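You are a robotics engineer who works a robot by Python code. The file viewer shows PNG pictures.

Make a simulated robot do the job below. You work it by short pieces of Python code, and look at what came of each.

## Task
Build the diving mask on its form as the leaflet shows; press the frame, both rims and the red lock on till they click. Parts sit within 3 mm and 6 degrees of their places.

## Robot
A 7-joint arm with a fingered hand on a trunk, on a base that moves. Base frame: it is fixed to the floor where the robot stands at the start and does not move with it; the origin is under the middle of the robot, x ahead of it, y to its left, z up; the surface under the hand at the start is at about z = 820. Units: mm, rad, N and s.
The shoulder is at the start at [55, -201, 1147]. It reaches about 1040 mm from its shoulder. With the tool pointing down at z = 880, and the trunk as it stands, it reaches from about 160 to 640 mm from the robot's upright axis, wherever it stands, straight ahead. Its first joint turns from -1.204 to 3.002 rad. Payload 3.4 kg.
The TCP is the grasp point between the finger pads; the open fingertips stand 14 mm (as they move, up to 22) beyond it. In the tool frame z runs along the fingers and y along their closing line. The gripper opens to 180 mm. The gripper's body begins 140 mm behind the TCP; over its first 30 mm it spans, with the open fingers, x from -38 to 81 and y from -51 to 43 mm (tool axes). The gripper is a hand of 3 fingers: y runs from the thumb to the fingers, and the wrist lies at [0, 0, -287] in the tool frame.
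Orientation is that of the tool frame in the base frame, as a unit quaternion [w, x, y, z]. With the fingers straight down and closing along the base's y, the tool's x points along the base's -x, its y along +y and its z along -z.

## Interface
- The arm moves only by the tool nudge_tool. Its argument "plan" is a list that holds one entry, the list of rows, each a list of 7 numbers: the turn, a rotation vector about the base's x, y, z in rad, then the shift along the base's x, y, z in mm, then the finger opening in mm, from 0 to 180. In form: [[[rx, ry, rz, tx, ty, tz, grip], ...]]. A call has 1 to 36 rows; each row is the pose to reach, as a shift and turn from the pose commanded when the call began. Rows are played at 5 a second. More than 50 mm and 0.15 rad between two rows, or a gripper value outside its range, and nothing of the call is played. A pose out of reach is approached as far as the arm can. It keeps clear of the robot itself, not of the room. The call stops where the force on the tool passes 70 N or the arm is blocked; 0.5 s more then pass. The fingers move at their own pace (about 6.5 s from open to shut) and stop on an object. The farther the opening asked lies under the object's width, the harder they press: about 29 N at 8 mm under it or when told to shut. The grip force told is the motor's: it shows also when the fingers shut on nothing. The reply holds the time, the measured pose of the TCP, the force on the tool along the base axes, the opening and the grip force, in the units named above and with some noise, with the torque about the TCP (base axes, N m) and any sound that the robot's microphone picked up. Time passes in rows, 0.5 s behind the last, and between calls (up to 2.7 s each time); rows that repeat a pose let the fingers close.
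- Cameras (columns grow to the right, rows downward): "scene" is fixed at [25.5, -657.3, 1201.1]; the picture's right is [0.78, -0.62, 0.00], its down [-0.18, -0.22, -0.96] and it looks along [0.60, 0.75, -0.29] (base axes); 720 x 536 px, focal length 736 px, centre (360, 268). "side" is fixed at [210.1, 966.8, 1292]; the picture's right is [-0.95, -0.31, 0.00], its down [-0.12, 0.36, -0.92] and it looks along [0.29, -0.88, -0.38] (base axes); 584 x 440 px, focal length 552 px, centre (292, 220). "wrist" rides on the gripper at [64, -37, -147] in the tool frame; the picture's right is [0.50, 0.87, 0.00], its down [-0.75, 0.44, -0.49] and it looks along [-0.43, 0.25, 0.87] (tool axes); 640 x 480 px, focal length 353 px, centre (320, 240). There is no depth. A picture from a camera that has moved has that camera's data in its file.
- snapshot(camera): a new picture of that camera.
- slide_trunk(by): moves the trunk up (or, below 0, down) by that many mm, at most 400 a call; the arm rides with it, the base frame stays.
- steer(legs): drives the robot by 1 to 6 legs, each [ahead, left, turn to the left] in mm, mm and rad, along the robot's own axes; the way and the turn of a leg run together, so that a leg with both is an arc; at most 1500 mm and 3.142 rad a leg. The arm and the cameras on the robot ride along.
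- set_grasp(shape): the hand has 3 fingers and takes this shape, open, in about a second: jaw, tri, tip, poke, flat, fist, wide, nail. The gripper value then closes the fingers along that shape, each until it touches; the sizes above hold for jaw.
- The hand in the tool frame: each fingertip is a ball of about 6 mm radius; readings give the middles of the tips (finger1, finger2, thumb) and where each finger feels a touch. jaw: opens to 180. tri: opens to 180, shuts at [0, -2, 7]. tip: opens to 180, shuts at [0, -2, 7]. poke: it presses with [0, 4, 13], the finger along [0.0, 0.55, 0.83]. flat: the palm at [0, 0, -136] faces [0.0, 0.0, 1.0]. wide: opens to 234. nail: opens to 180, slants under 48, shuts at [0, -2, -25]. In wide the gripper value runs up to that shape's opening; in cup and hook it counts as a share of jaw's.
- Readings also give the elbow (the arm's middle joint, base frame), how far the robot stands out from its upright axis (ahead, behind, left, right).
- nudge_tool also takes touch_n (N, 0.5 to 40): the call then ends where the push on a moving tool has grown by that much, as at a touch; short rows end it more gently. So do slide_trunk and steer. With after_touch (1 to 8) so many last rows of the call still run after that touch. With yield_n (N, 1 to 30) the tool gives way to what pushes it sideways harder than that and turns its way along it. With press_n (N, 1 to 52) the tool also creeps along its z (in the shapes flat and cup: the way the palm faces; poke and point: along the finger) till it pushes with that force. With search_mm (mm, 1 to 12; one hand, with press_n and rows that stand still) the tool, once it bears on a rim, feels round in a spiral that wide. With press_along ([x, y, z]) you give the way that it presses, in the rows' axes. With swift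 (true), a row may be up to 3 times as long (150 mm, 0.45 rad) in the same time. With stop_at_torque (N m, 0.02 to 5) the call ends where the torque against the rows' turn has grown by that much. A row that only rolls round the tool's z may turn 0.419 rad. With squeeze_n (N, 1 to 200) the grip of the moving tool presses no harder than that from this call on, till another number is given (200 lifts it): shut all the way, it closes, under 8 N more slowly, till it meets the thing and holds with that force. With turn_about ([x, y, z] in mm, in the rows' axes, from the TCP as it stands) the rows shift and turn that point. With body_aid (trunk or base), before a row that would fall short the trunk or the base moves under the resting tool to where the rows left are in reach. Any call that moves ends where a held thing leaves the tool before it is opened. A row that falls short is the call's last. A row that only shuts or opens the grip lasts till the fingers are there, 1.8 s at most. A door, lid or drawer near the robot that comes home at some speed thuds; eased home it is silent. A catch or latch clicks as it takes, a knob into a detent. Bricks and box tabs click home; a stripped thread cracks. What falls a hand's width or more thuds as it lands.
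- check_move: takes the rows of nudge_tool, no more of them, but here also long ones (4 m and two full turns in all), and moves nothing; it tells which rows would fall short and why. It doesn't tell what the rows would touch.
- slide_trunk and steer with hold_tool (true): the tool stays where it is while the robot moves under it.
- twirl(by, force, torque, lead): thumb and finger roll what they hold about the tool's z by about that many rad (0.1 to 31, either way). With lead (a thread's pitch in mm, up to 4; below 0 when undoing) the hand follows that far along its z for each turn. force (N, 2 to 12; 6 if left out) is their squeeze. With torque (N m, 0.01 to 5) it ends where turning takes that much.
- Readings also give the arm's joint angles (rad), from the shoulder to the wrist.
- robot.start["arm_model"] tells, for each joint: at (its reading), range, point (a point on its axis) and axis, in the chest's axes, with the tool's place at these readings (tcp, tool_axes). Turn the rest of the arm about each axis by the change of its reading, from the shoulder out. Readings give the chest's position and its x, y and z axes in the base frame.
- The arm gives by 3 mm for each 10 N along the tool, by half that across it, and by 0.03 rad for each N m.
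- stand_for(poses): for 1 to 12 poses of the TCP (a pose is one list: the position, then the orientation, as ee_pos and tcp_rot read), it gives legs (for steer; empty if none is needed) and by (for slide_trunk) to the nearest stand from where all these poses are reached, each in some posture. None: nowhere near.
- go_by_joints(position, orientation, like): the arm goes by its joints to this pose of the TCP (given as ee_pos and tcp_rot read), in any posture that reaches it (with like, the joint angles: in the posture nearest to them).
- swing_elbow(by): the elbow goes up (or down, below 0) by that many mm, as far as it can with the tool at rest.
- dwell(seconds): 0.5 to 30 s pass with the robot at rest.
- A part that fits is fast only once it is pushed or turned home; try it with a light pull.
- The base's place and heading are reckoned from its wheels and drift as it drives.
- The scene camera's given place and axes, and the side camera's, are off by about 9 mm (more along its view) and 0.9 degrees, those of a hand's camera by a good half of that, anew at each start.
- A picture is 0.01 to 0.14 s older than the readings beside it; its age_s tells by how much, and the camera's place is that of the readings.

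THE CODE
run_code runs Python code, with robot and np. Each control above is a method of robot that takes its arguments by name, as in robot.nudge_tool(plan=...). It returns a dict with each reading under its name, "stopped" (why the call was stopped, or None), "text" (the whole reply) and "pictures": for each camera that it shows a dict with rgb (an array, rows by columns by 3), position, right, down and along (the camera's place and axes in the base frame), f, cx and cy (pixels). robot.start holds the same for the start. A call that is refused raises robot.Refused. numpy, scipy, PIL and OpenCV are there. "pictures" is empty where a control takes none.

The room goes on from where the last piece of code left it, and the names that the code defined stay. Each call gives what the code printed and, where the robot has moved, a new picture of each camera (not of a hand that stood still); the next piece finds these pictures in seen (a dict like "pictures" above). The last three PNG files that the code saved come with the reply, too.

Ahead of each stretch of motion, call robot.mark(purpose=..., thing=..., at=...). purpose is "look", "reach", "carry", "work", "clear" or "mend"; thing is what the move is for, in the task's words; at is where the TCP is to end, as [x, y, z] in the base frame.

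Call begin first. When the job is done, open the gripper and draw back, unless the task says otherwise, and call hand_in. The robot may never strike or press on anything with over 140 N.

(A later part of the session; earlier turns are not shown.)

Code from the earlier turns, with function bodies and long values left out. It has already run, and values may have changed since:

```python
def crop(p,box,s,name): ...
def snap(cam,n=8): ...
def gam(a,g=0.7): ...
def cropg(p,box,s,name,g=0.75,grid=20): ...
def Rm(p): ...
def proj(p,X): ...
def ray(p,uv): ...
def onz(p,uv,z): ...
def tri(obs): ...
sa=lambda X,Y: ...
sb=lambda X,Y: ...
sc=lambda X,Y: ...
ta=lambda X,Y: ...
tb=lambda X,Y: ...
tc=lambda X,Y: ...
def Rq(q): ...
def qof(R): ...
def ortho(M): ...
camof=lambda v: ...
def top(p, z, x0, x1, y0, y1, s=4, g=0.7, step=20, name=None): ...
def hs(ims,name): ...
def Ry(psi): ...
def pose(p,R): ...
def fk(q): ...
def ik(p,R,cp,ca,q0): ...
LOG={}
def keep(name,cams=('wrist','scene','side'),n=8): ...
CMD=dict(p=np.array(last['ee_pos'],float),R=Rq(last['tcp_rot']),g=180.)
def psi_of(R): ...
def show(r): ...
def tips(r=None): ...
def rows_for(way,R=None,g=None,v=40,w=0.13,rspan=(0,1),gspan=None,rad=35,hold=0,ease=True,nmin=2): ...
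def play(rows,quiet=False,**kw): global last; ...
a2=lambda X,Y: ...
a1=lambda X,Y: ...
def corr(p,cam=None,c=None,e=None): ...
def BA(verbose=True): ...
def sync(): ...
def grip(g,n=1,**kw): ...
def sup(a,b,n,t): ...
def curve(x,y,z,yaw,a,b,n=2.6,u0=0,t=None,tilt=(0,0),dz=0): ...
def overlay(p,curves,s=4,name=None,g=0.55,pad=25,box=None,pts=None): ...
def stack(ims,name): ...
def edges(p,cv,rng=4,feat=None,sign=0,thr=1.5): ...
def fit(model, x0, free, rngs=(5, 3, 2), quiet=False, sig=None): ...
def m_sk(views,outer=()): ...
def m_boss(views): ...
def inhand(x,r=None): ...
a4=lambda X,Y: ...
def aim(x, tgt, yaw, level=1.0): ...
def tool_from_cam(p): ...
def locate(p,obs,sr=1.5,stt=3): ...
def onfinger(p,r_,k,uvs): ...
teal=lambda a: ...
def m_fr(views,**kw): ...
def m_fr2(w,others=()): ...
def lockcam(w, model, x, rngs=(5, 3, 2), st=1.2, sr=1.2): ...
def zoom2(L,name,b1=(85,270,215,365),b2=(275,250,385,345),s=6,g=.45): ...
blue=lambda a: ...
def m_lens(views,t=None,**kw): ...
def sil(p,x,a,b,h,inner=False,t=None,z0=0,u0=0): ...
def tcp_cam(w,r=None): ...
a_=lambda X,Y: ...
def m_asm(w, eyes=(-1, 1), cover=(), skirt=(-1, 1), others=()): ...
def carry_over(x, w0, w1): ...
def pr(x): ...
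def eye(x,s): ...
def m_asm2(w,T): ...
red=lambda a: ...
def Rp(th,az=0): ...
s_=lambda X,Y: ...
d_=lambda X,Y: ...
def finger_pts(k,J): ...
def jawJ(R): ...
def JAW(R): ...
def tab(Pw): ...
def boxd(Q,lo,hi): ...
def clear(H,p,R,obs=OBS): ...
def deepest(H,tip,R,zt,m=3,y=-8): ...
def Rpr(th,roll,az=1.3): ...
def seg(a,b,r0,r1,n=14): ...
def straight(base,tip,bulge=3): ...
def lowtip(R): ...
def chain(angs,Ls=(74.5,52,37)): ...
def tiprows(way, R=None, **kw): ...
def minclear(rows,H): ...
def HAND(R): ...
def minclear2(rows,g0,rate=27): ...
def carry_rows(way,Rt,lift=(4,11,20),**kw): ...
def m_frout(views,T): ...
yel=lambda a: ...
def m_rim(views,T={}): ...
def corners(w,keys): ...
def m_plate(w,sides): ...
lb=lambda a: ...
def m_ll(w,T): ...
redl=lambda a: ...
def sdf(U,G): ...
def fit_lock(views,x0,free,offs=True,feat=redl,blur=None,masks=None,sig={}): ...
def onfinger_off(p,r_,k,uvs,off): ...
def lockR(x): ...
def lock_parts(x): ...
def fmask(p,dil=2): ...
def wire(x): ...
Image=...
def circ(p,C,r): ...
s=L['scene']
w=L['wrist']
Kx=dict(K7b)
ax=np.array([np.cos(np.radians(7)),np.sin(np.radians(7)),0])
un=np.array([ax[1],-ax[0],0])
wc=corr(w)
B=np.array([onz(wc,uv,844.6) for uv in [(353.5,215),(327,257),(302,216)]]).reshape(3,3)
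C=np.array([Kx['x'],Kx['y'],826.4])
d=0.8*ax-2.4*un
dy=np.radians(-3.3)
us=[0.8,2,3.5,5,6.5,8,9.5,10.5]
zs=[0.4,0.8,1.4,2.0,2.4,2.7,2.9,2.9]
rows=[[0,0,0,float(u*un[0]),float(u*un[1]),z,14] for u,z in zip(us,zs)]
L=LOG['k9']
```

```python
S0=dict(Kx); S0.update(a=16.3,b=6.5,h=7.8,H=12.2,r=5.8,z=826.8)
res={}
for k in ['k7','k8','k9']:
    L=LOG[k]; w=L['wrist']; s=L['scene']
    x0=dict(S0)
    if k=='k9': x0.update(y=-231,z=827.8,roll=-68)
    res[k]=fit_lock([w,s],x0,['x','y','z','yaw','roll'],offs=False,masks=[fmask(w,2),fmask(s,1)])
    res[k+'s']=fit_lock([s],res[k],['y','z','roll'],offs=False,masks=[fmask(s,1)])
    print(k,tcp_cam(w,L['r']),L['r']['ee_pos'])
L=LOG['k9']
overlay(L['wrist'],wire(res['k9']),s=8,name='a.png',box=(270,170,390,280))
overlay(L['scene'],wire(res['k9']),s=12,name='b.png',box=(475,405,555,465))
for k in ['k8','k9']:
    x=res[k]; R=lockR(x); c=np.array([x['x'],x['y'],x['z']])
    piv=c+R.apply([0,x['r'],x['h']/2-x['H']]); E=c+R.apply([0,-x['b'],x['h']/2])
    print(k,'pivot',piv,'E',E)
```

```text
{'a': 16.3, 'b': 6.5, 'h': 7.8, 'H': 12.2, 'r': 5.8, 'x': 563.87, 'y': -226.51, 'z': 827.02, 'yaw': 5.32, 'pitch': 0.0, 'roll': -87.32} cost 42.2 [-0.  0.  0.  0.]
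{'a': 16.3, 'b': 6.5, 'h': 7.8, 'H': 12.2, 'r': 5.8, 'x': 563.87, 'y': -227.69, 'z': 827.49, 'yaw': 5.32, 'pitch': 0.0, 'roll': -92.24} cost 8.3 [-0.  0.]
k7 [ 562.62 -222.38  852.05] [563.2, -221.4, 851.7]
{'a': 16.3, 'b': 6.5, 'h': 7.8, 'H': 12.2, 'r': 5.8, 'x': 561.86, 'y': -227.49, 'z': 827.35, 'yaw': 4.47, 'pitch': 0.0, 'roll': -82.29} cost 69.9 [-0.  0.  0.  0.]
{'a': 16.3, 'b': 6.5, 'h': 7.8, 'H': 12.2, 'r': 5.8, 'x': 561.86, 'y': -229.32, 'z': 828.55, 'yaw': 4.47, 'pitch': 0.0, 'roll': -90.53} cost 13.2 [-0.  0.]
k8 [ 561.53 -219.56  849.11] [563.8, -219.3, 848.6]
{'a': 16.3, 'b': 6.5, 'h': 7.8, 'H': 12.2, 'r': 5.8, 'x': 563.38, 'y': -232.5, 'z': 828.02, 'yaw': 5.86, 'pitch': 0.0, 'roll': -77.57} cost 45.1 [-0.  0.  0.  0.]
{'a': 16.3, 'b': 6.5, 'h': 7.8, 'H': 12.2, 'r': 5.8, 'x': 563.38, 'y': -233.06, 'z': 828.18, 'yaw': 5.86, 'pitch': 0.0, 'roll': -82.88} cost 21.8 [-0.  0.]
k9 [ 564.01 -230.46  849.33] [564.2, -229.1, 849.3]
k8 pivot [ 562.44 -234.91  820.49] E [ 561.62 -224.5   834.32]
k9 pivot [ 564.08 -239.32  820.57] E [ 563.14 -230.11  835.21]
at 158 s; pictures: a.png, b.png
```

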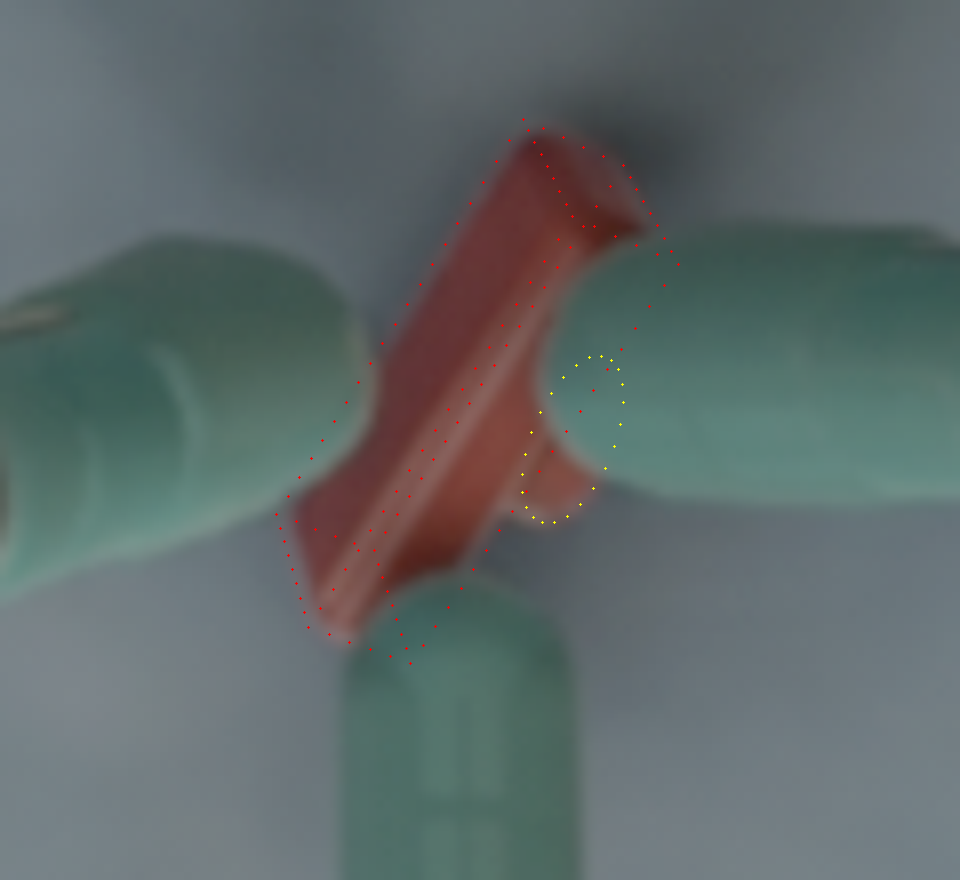

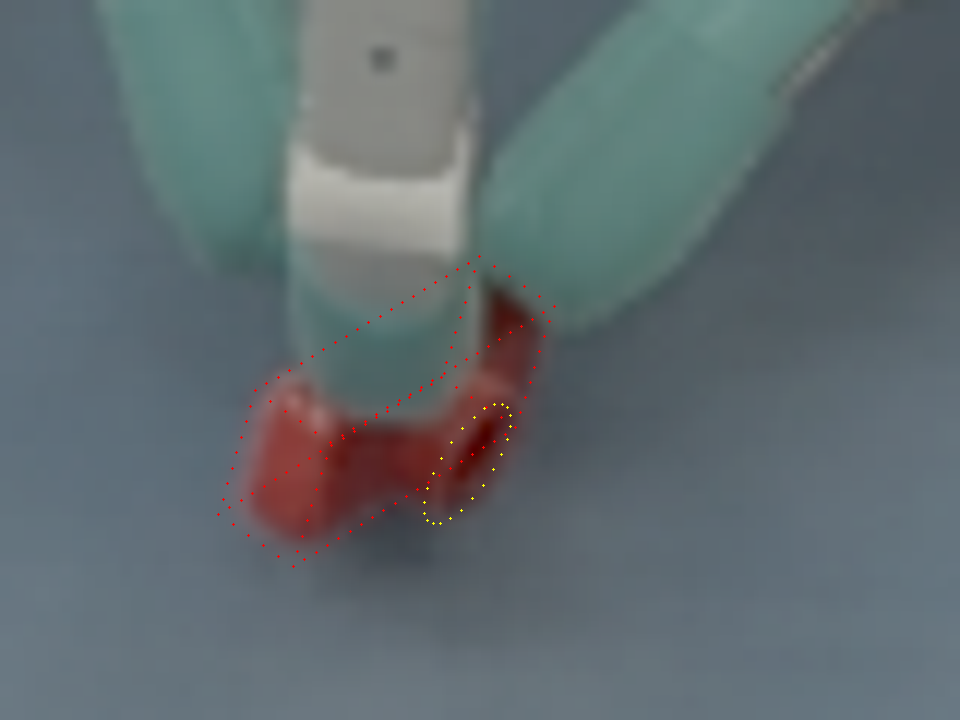

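```python
us=[0.6,1.6,3,4.5,6,7.5,8.8,9.5]; zs=[-0.7,-1.1,-1.0,-0.8,-0.7,-0.7,-0.8,-0.9]
rows=[[0,0,0,float(u*un[0]),float(u*un[1]),z,14] for u,z in zip(us,zs)]
play(rows)
keep('k10'); L=LOG['k10']; w=L['wrist']; s=L['scene']
x0=dict(res['k9']); x0.update(y=-237,z=829.5,roll=-50)
res['k10']=fit_lock([w,s],x0,['x','y','z','yaw','roll'],offs=False,masks=[fmask(w,2),fmask(s,1)])
def pe(x):
    R=lockR(x); c=np.array([x['x'],x['y'],x['z']])
    return c+R.apply([0,x['r'],x['h']/2-x['H']]), c+R.apply([0,-x['b'],x['h']/2])
print(pe(res['k10']),tcp_cam(w,L['r']))
overlay(w,wire(res['k10']),s=8,name='a.png',box=(270,170,390,280))
cropg(s,(475,405,555,465),12,'b.png',0.6,10)
```

```text
clock: 159.3
ee_pos: [567.3, -239.4, 848.5]
tcp_rot: [0.001, 0.999, 0.049, -0.001]
wrist_force: [0.6, -0.7, 0.0]
wrist_torque: [0.04, 0.04, 0.0]
finger_gap: 13.5
gripper_force: 0.1
fingertips: [[11.8, 6.4, 6.7], [-10.9, 7.4, 6.8], [-0.9, -12.3, 7.4]]
joint angles: [1.517, 1.1, -1.339, 1.459, 1.477, -1.641, 1.82]
elbow: [194.6, -258.6, 1118.7]
joints allow a turn about the tool's z of: [1.222, -4.712]
chest position: [-22.2, 262.7, 1147.5]
psi -174.38 z axis [   -2.    -2. -1000.] cmd [ 567.44 -238.37  847.4 ] stopped: None
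{'a': 16.3, 'b': 6.5, 'h': 7.8, 'H': 12.2, 'r': 5.8, 'x': 563.34, 'y': -233.49, 'z': 829.16, 'yaw': 7.05, 'pitch': 0.0, 'roll': -75.77} cost 63.3 [-0.  0.  0.  0.]
(array([ 564.15, -240.06,  821.5 ]), array([ 563.07, -231.33,  836.42])) [ 565.03 -239.66  848.01]
at 159 s; pictures: scene, wrist, side, a.png, b.png
```

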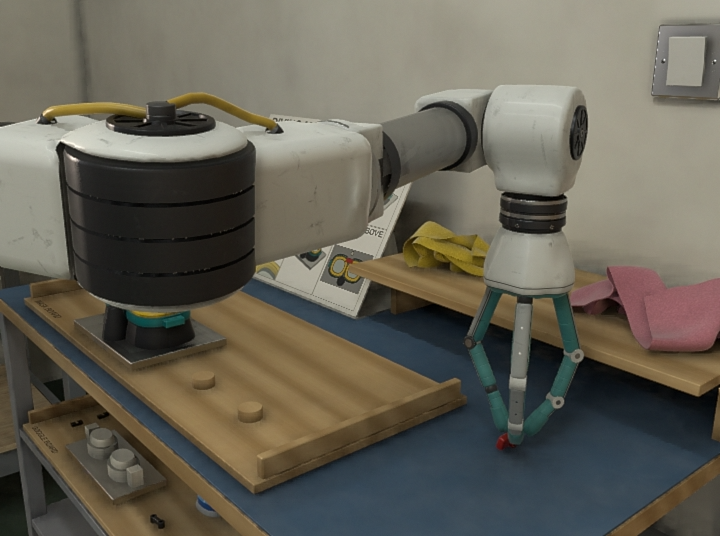

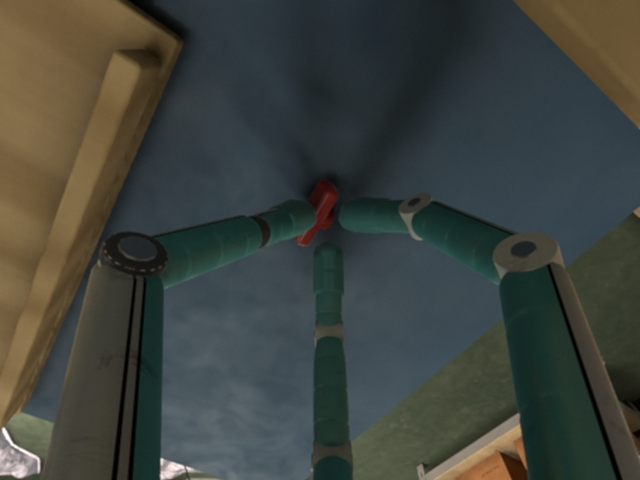

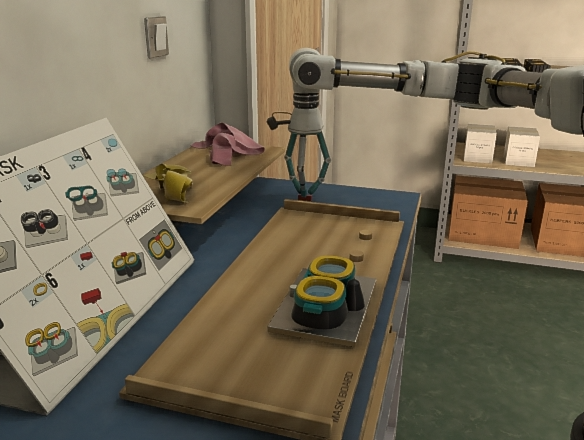

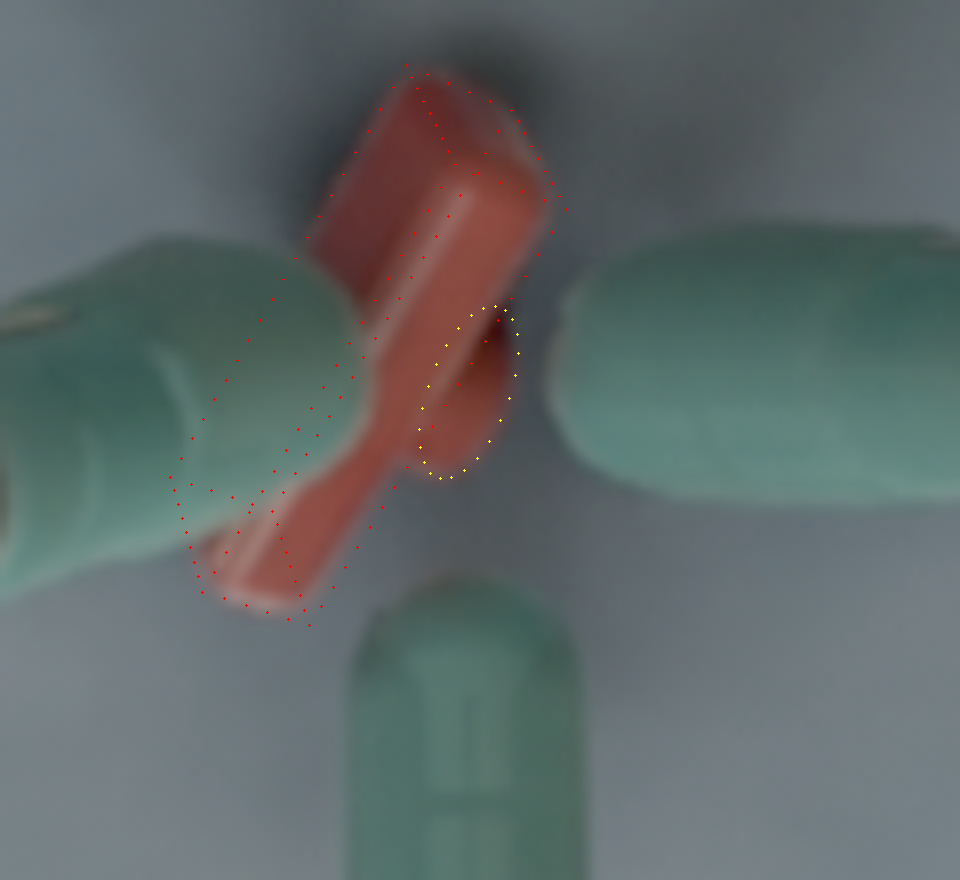

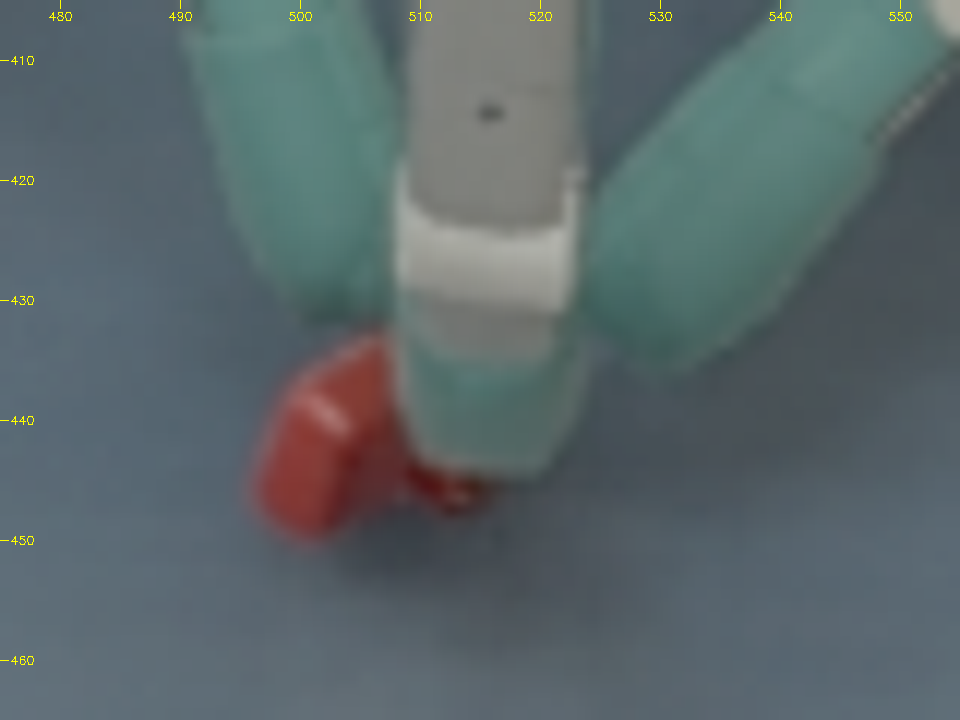

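```python
robot.mark(purpose='mend',thing='red lock',at=[float(v) for v in CMD['p']+15*un+[0,0,2.3]])
us=[1,2.5,4,5.5,7,8.5,10,12,14,15]; zs=[0.1,0.5,1.0,1.5,1.9,2.2,2.3,2.3,2.3,2.3]
rows=[[0,0,0,float(u*un[0]),float(u*un[1]),z,14] for u,z in zip(us,zs)]
play(rows)
keep('k11'); L=LOG['k11']; w=L['wrist']; s=L['scene']
print(tcp_cam(w,L['r']))
cropg(w,(270,170,390,280),8,'a.png',0.6,10)
cropg(s,(485,410,565,470),12,'b.png',0.6,10)
```

```text
clock: 161.7
ee_pos: [568.8, -254.3, 849.3]
tcp_rot: [0.001, 0.999, 0.049, -0.001]
wrist_force: [0.7, -0.9, -0.2]
wrist_torque: [-0.02, 0.01, 0.0]
finger_gap: 13.6
gripper_force: 0.1
fingertips: [[11.8, 6.4, 6.7], [-10.9, 7.4, 6.8], [-0.9, -12.3, 7.4]]
joint angles: [1.52, 1.096, -1.332, 1.414, 1.473, -1.644, 1.778]
elbow: [194.7, -262.6, 1117.9]
joints allow a turn about the tool's z of: [1.222, -4.712]
chest position: [-22.1, 262.6, 1147.5]
psi -174.38 z axis [   -2.    -2. -1000.] cmd [ 569.27 -253.26  849.7 ] stopped: None
[ 566.53 -254.26  848.71]
at 162 s; pictures: scene, wrist, side, a.png, b.png
```

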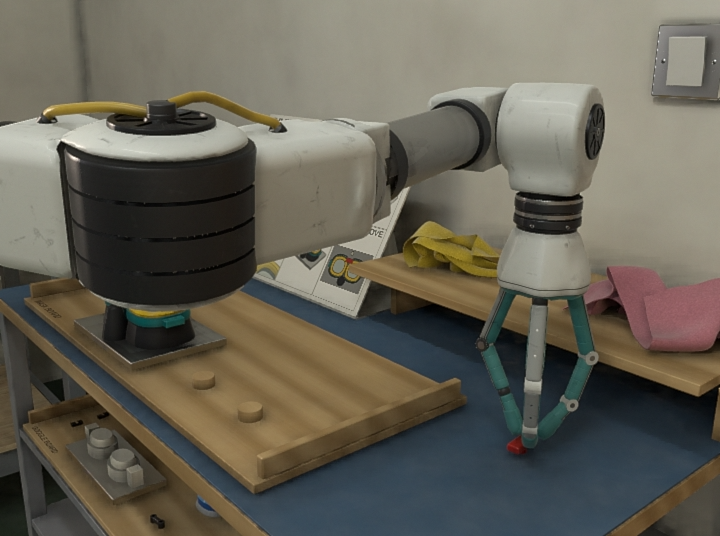

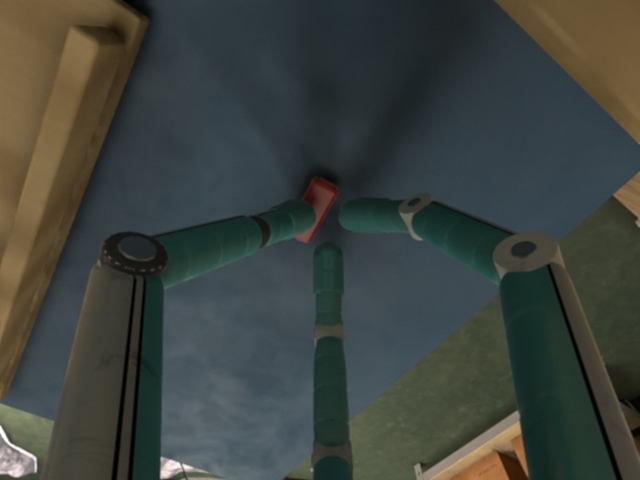

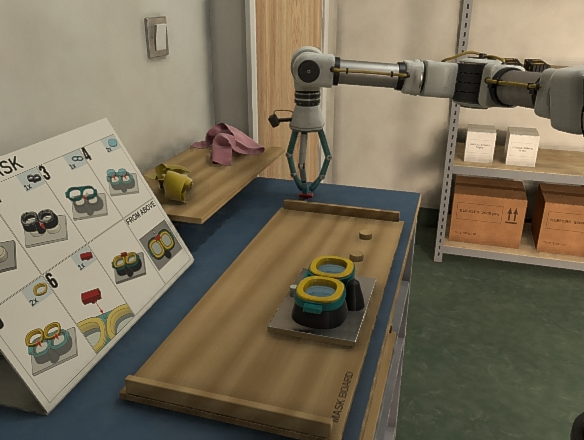

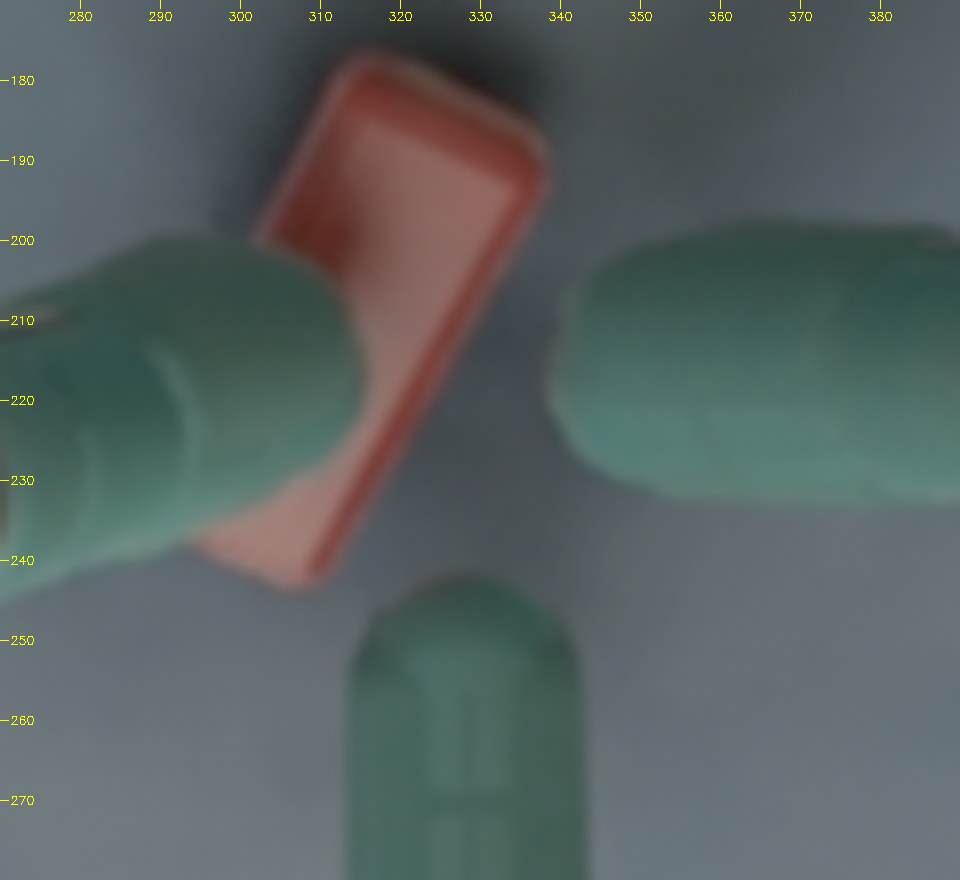

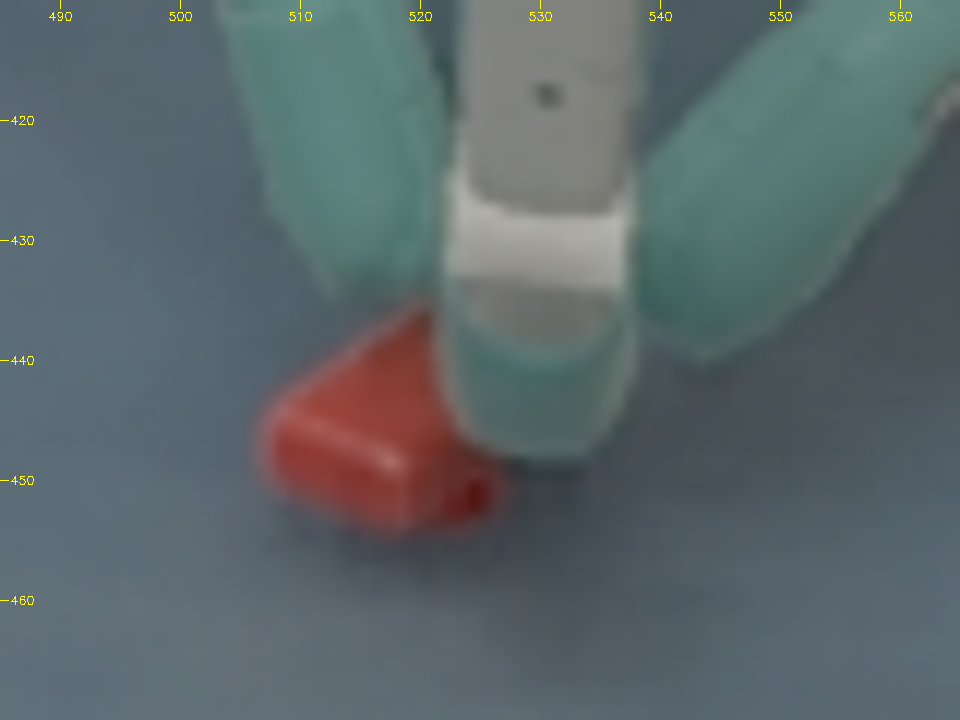

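```python
L=LOG['k11']; w=L['wrist']; s=L['scene']
x0=dict(S0); x0.update(x=565,y=-246,z=828.7,roll=0,yaw=5)
res['k11']=fit_lock([w],x0,['x','y','yaw'],offs=False,masks=[fmask(w,2)])
res['k11b']=fit_lock([w,s],x0,['x','y','z','yaw','a','b'],offs=False,masks=[fmask(w,2),fmask(s,1)])
im1=overlay(w,wire(res['k11']),s=8,name='a.png',box=(270,165,360,260))
im2=overlay(s,wire(res['k11']),s=12,name='b.png',box=(495,420,555,470))
for k,v in LOG.items():
    try: print(k, np.round(v['r']['ee_pos']), round(psi_of(Rq(v['r']['tcp_rot']))), v['r'].get('finger_gap'), v['r'].get('clock'))
    except Exception as e: print(k,'-',type(e))
```

```text
{'a': 16.3, 'b': 6.5, 'h': 7.8, 'H': 12.2, 'r': 5.8, 'x': 565.86, 'y': -246.9, 'z': 828.7, 'yaw': 10.2, 'pitch': 0.0, 'roll': 0.0} cost 45.6 [-0.  0.]
{'a': 16.72, 'b': 6.93, 'h': 7.8, 'H': 12.2, 'r': 5.8, 'x': 565.64, 'y': -246.77, 'z': 828.44, 'yaw': 9.6, 'pitch': 0.0, 'roll': 0.0} cost 55.6 [-0.  0.  0.  0.]
s1 [ 454.  354. 1158.] 0 179.9 2.5
s2 [549. 458. 917.] -2 105.1 5.9
s3 [552. 454. 856.] -3 71.8 9.2
s4 [370. 245. 910.] 85 72.0 13.3
s5 [367. 246. 883.] 85 72.6 15.4
s6 [366. 246. 868.] 85 72.9 17.3
f1 [561. 178. 872.] 75 106.7 22.2
f2 [559. 178. 846.] 75 77.4 26.5
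f3 [392. 281. 895.] 57 77.4 29.4
f4 [392. 286. 888.] 57 77.4 30.6
f5 [392. 288. 886.] 57 77.3 32.1
f6 [392. 287. 885.] 57 77.4 33.1
f7 [392. 285. 886.] 57 77.3 34.0
f8 [392. 286. 889.] 57 77.3 34.6
l1 [379.  61. 870.] 53 68.3 39.1
l2 [377.  60. 853.] 55 54.3 41.4
l3 [388. 278. 902.] 60 54.3 44.5
l4 [388. 278. 897.] 60 54.3 45.1
l5 [387. 279. 897.] 59 68.6 46.8
m1 [379. -40. 868.] 66 68.0 50.1
m2 [380. -39. 855.] 67 53.2 52.4
m3 [390. 204. 904.] 60 53.0 55.7
m4 [391. 205. 898.] 60 51.7 56.5
m5 [391. 205. 898.] 60 68.1 58.2
p1 [ 560. -105.  935.] -89 0.0 64.5
p2 [ 561. -105.  935.] -89 0.0 65.4
d1 [ 710. -113.  966.] -88 233.4 69.8
d2 [ 747. -113.  957.] -88 233.4 72.1
d3 [ 747. -186.  957.] -93 233.4 74.1
d4 [ 652. -311.  953.] -100 233.4 78.0
d5 [ 511. -290.  941.] -102 233.4 80.9
d6 [716.  -8. 970.] -89 233.0 84.7
d7 [751. -12. 957.] -89 232.9 86.8
d8 [ 746. -111.  959.] -90 233.8 89.6
d9 [ 614. -312.  946.] -100 233.7 94.8
r1 [ 573. -289.  856.] -64 91.6 101.5
r2 [ 572. -284.  838.] -62 66.9 104.0
r3 [ 569. -278.  906.] -62 56.3 105.1
r4 [ 569. -286.  835.] -61 87.4 108.0
r5 [ 569. -285.  835.] -61 67.5 109.2
r6 [387. 280. 903.] -59 67.3 115.0
r7 [387. 278. 897.] -58 67.5 115.7
r8 [388. 277. 895.] -58 78.2 117.0
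r9 [386. 277. 901.] -58 45.9 121.0
q1 [ 463. -277.  852.] -10 87.3 125.5
q2 [ 462. -277.  835.] -10 67.9 128.0
q3 [390. 205. 903.] 2 68.0 133.1
q4 [389. 203. 897.] 2 68.3 134.1
q5 [389. 203. 896.] 3 77.0 135.5
q6 [389. 205. 901.] 2 52.8 139.0
k1 [ 605. -207.  860.] -96 29.0 143.5
k2 [ 623. -219.  838.] -89 21.9 145.0
k3 [ 626. -217.  839.] -89 16.3 146.0
k4 [ 626. -217.  839.] -89 2.5 147.7
k6 [ 546. -226.  838.] -89 2.1 149.5
k7 [ 563. -221.  852.] -171 13.0 154.1
k8 [ 564. -219.  849.] -174 13.3 155.1
k9 [ 564. -229.  849.] -174 13.3 157.3
k10 [ 567. -239.  848.] -174 13.5 159.3
k11 [ 569. -254.  849.] -174 13.6 161.7
at 162 s; pictures: a.png, b.png
```

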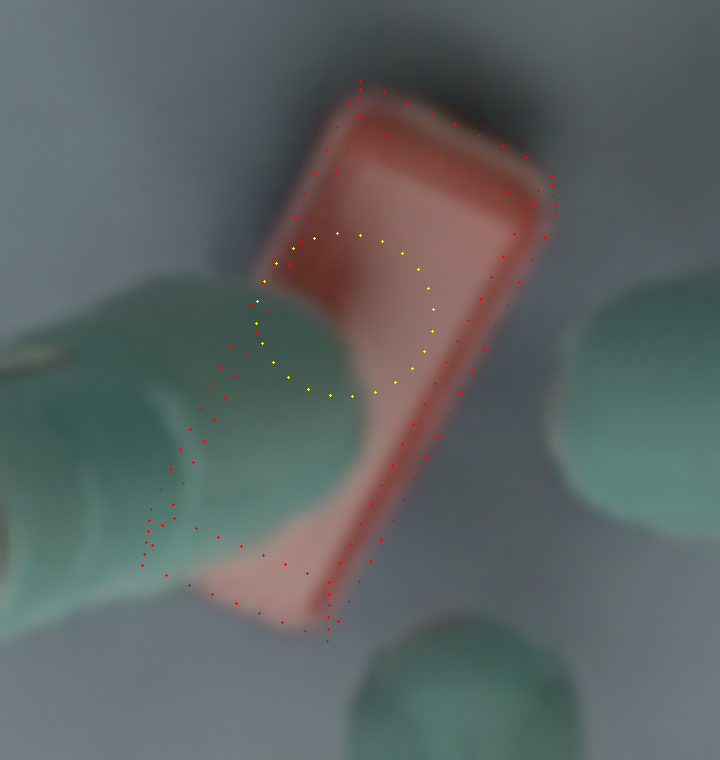

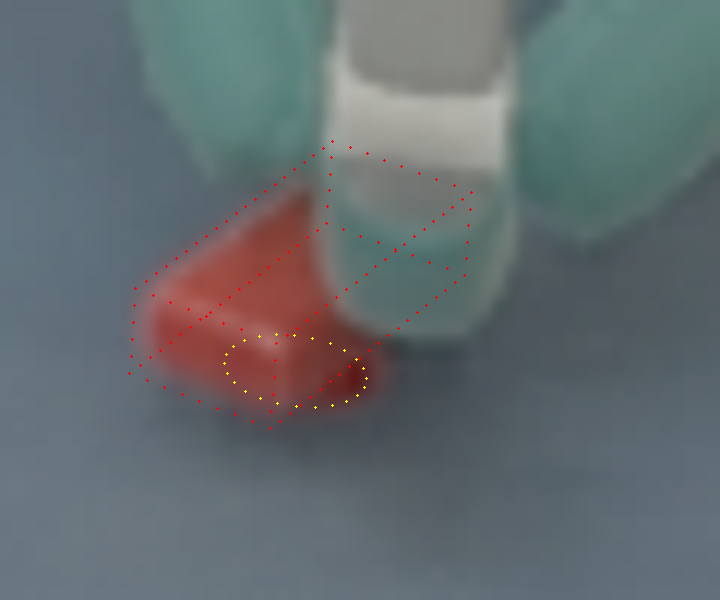

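```python
import cv2
ST=np.array([[416,241.6,885.0]])
ims=[]
for k in ['q6','q3','r9','r6','m5','l5']:
    w=LOG[k]['wrist']; uv=proj(corr(w),ST)[0]
    print(k,uv,np.round(w['position']))
    u,v=int(uv[0]),int(uv[1])
    box=(max(u-45,0),max(v-45,0),max(u-45,0)+90,max(v-45,0)+90)
    cropg(w,box,5,'t.png',0.5,10)
    a=np.array(Image.open('t.png').convert('RGB')); b=np.zeros((450,450,3),np.uint8); b[:a.shape[0],:a.shape[1]]=a[:450,:450]; ims.append(b)
Image.fromarray(np.vstack([np.hstack(ims[:3]),np.hstack(ims[3:])])).save('a.png')
cropg(LOG['k11']['side'],(280,245,370,335),10,'b.png',0.6,10)
cropg(LOG['k11']['side'],(60,225,190,365),7,'c.png',0.8,20)
```

```text
q6 [359.1  288.76] [ 326.  163. 1048.]
q3 [360.66 286.94] [ 327.  163. 1048.]
r9 [297.47 288.45] [ 323.  311. 1047.]
r6 [293.16 286.1 ] [ 324.  315. 1049.]
m5 [279.29 285.52] [ 391.  130. 1043.]
l5 [262.08 149.26] [ 387.  204. 1044.]
at 162 s; pictures: a.png, b.png, c.png
```

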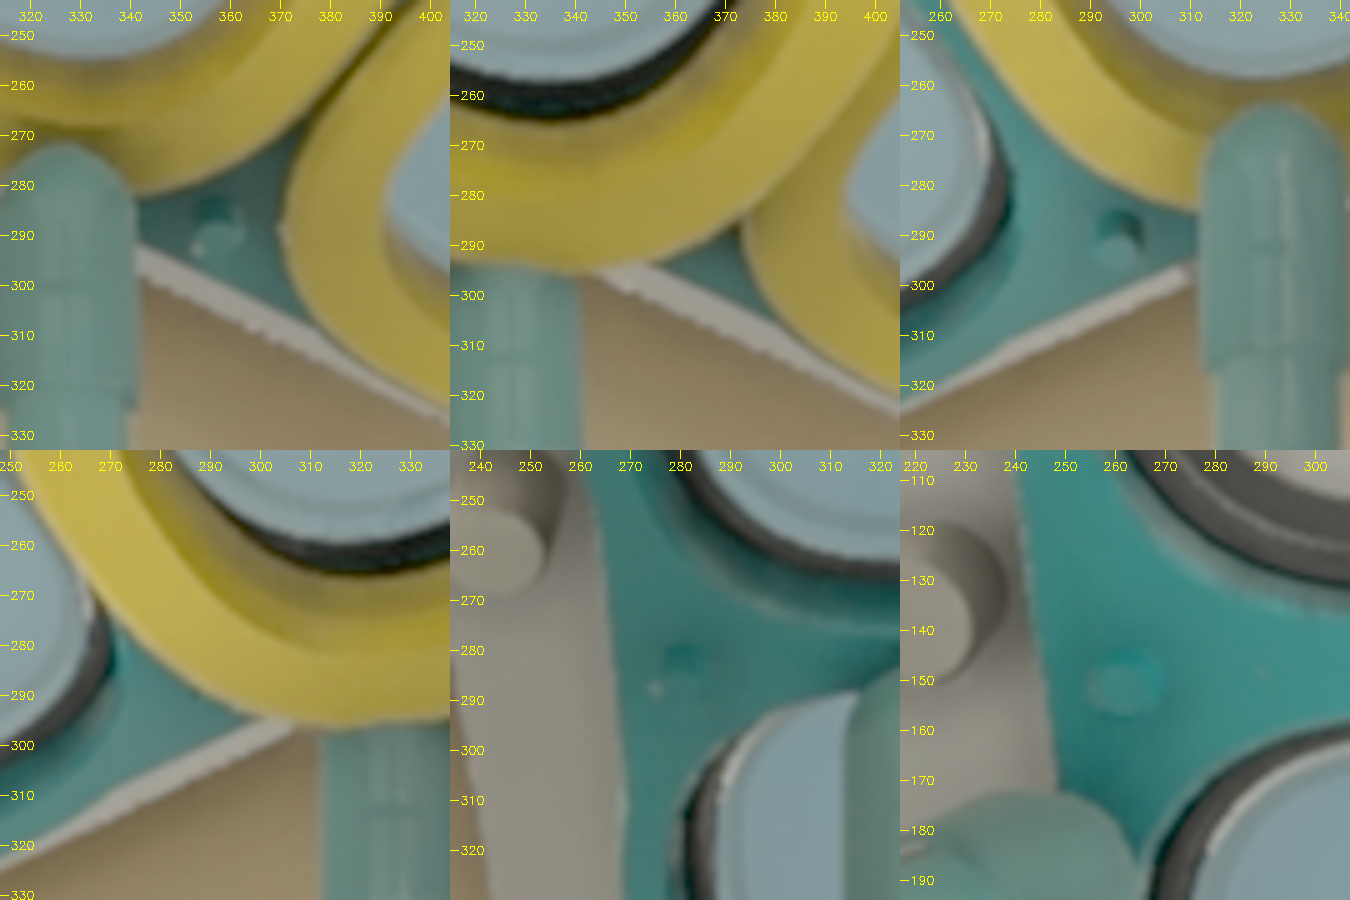

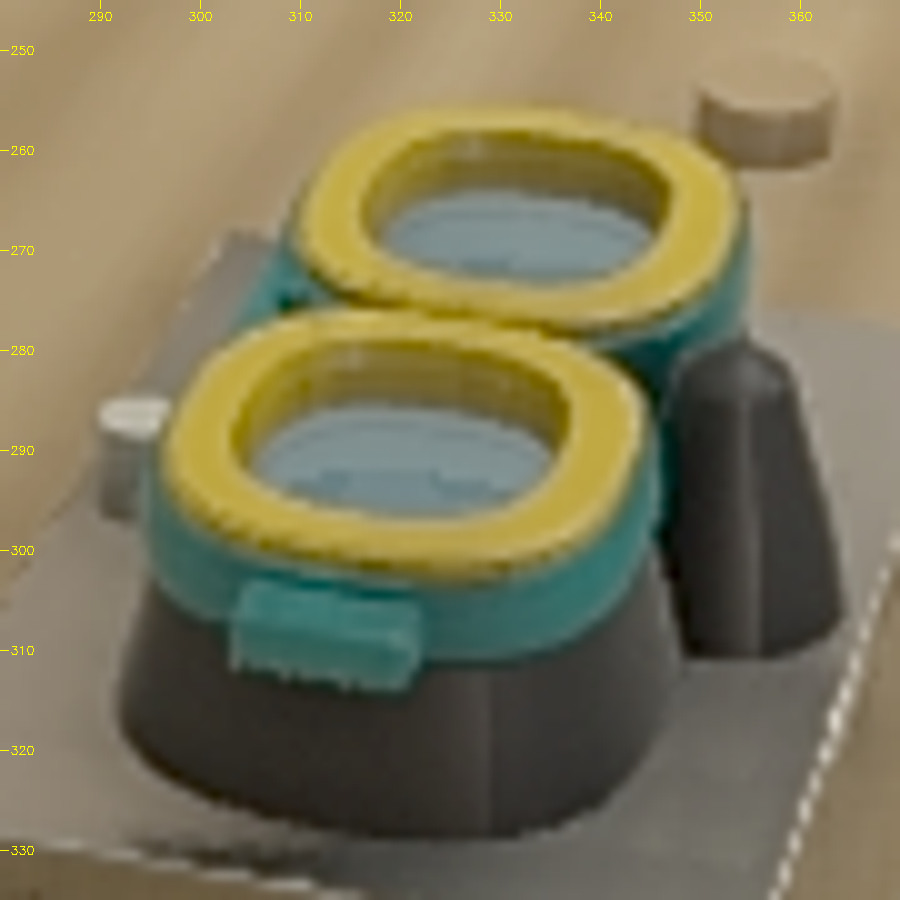

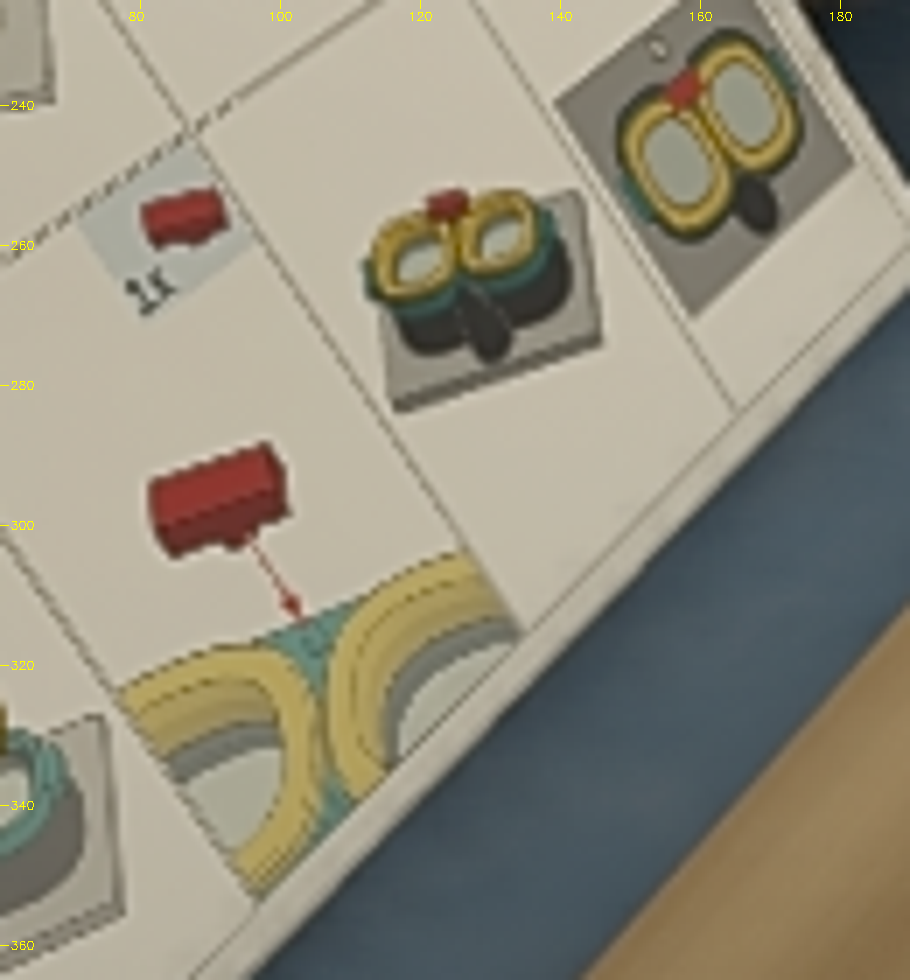

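```python
L=LOG['k11']; tc=tcp_cam(L['wrist'],L['r'])
psi=-170.2; ydir=Ry(psi).apply([0,1,0])
goal=np.array([565.8,-246.85,0])-12.4*ydir
d=goal-tc; d[2]=836.9-CMD['p'][2]
dy=np.radians(psi-psi_of(CMD['R']))
print(d,np.degrees(dy))
robot.mark(purpose='reach',thing='red lock',at=[float(v) for v in CMD['p']+d])
ss=[0.02,0.1,0.25,0.45,0.65,0.82,0.94,1,1,1,1,1]
zs=[1.5,2.5,3,3,3,2.5,1.5,-0.5,-4,-8,d[2]+1.5,d[2]]
rows=[[0,0,float(dy*s_),float(d[0]*s_),float(d[1]*s_),float(z),47] for s_,z in zip(ss,zs)]
play(rows)
keep('k12'); L=LOG['k12']; w=L['wrist']; s=L['scene']
S1=dict(res['k11b']); S1.update(a=16.6,b=6.8,z=828.6)
res['k12']=fit_lock([w],S1,['x','y','yaw'],offs=False,masks=[fmask(w,2)])
tc=tcp_cam(w,L['r']); x=res['k12']
print(tc, Rq(L['r']['tcp_rot']).inv().apply(np.array([x['x'],x['y'],x['z']])-tc))
overlay(w,wire(x),s=7,name='a.png',box=(260,185,400,300))
cropg(s,(485,410,565,470),12,'b.png',0.6,10)
```

```text
[ -2.84  19.63 -12.8 ] 4.100000000000023
clock: 164.6
ee_pos: [565.2, -235.6, 836.6]
tcp_rot: [0.0, 0.996, 0.086, -0.002]
wrist_force: [-0.2, 0.5, 0.1]
wrist_torque: [-0.04, -0.03, 0.05]
finger_gap: 46.1
gripper_force: 0.1
fingertips: [[25.8, 15.7, 7.2], [-25.3, 14.7, 7.2], [0.4, -30.2, 7.6]]
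joint angles: [1.489, 1.098, -1.328, 1.468, 1.47, -1.627, 1.758]
elbow: [195.0, -258.3, 1112.7]
joints allow a turn about the tool's z of: [1.222, -4.712]
chest position: [-22.2, 262.6, 1147.5]
psi -170.13 z axis [   -4.    -0. -1000.] cmd [ 566.42 -233.63  836.9 ] stopped: None
{'a': 16.6, 'b': 6.8, 'h': 7.8, 'H': 12.2, 'r': 5.8, 'x': 566.26, 'y': -246.07, 'z': 828.6, 'yaw': 9.12, 'pitch': 0.0, 'roll': 0.0} cost 20.4 [ 0. -0.]
[ 565.38 -234.6   835.35] [-1.07 11.45  6.75]
at 165 s; pictures: scene, wrist, side, a.png, b.png
```

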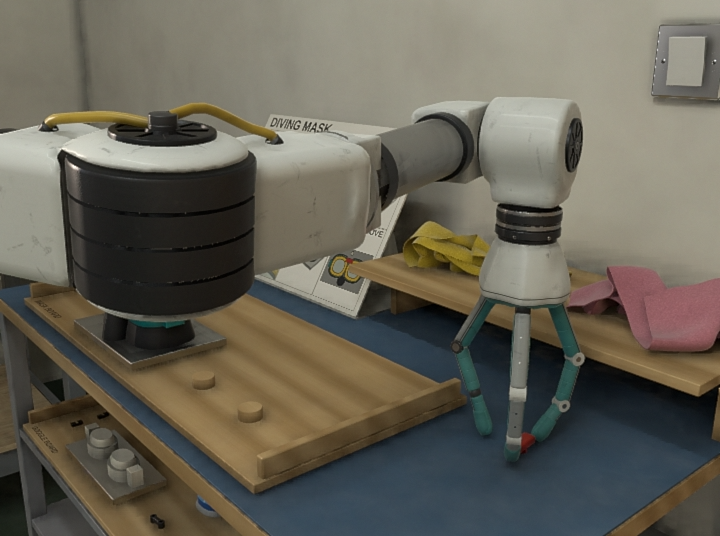

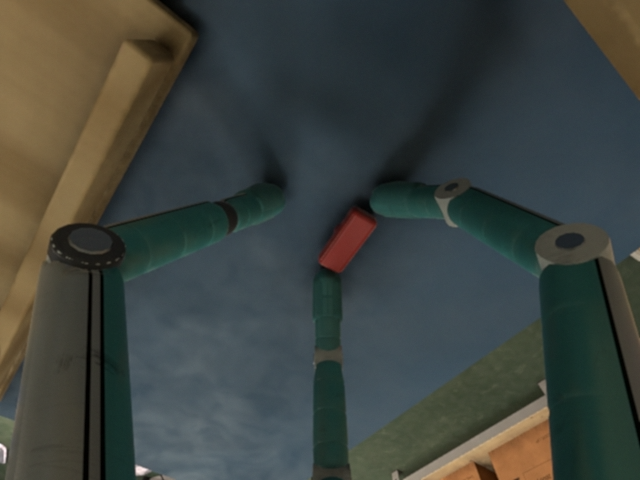

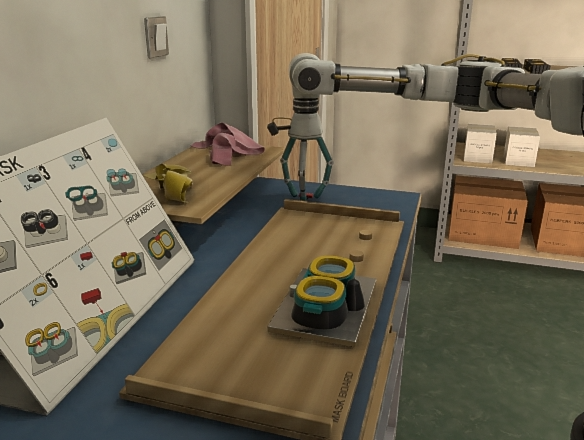

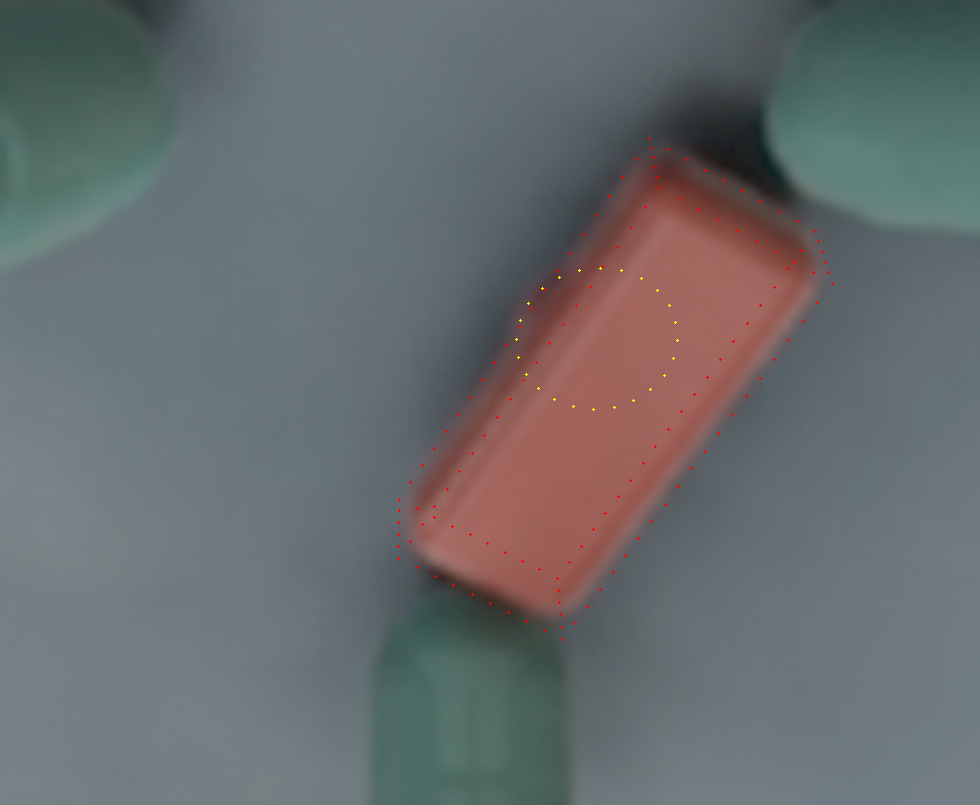

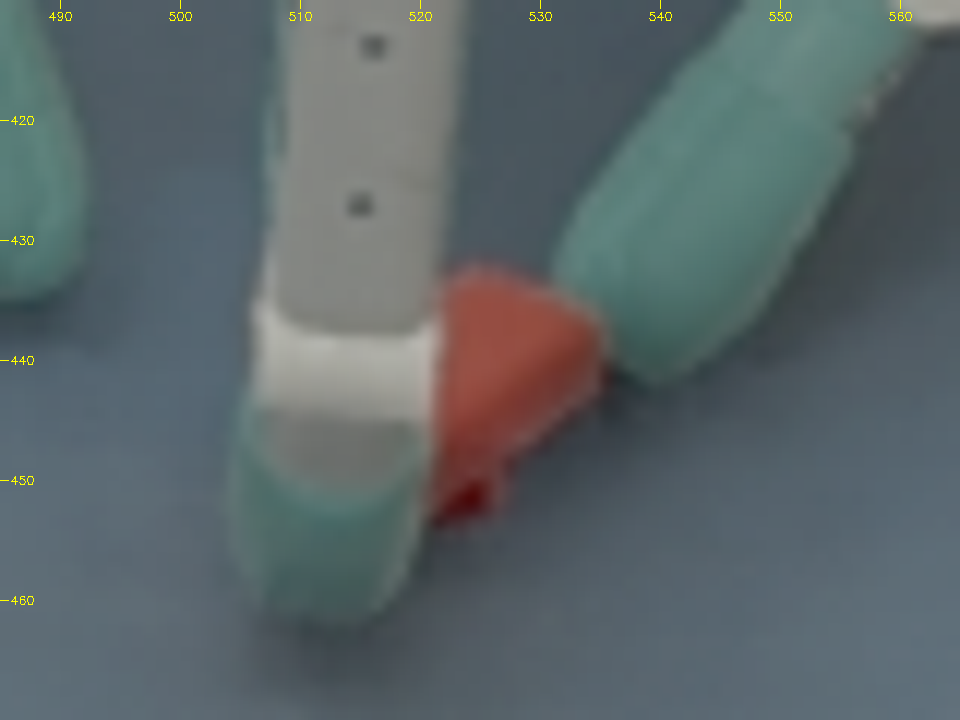

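```python
d=CMD['R'].apply([-1.1,-0.5,0])+[0,0,1.1]
rows=[[0,0,-0.012,*[float(v) for v in d],47],[0,0,-0.012,*[float(v) for v in d],24],[0,0,-0.012,*[float(v) for v in d],24]]
play(rows,squeeze_n=6)
keep('k13'); L=LOG['k13']; w=L['wrist']; s=L['scene']
res['k13']=fit_lock([w],res['k12'],['x','y','yaw'],offs=False,masks=[fmask(w,2)])
tc=tcp_cam(w,L['r']); x=res['k13']
print(tc, Rq(L['r']['tcp_rot']).inv().apply(np.array([x['x'],x['y'],x['z']])-tc))
overlay(w,wire(x),s=7,name='a.png',box=(260,185,400,300))
cropg(s,(485,410,565,470),12,'b.png',0.6,10)
```

```text
clock: 170.0
ee_pos: [564.4, -235.2, 837.7]
tcp_rot: [-0.001, 0.997, 0.081, -0.001]
wrist_force: [-0.1, 0.7, 0.2]
mean force: [-0.29, -0.76, -0.07]
wrist_torque: [0.0, -0.01, -0.01]
finger_gap: 33.9
gripper_force: 6.2
fingertips: [[21.2, 7.8, 5.7], [-20.5, 7.3, 7.3], [-0.2, -17.3, 5.0]]
touch: [[17.1, 8.4, 5.7], [-16.6, 8.1, 6.7], -]
joint angles: [1.489, 1.101, -1.326, 1.471, 1.47, -1.628, 1.768]
elbow: [193.4, -261.5, 1112.3]
joints allow a turn about the tool's z of: [1.222, -4.712]
chest position: [-22.2, 262.6, 1147.5]
psi -170.71 z axis [   -2.     2. -1000.] cmd [ 565.25 -233.32  838.  ] stopped: None
{'a': 16.6, 'b': 6.8, 'h': 7.8, 'H': 12.2, 'r': 5.8, 'x': 563.73, 'y': -242.95, 'z': 828.6, 'yaw': 8.76, 'pitch': 0.0, 'roll': 0.0} cost 13.1 [ 0. -0.]
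[ 563.97 -234.99  836.84] [-1.51  7.83  8.23]
at 171 s; pictures: scene, wrist, side, a.png, b.png
```

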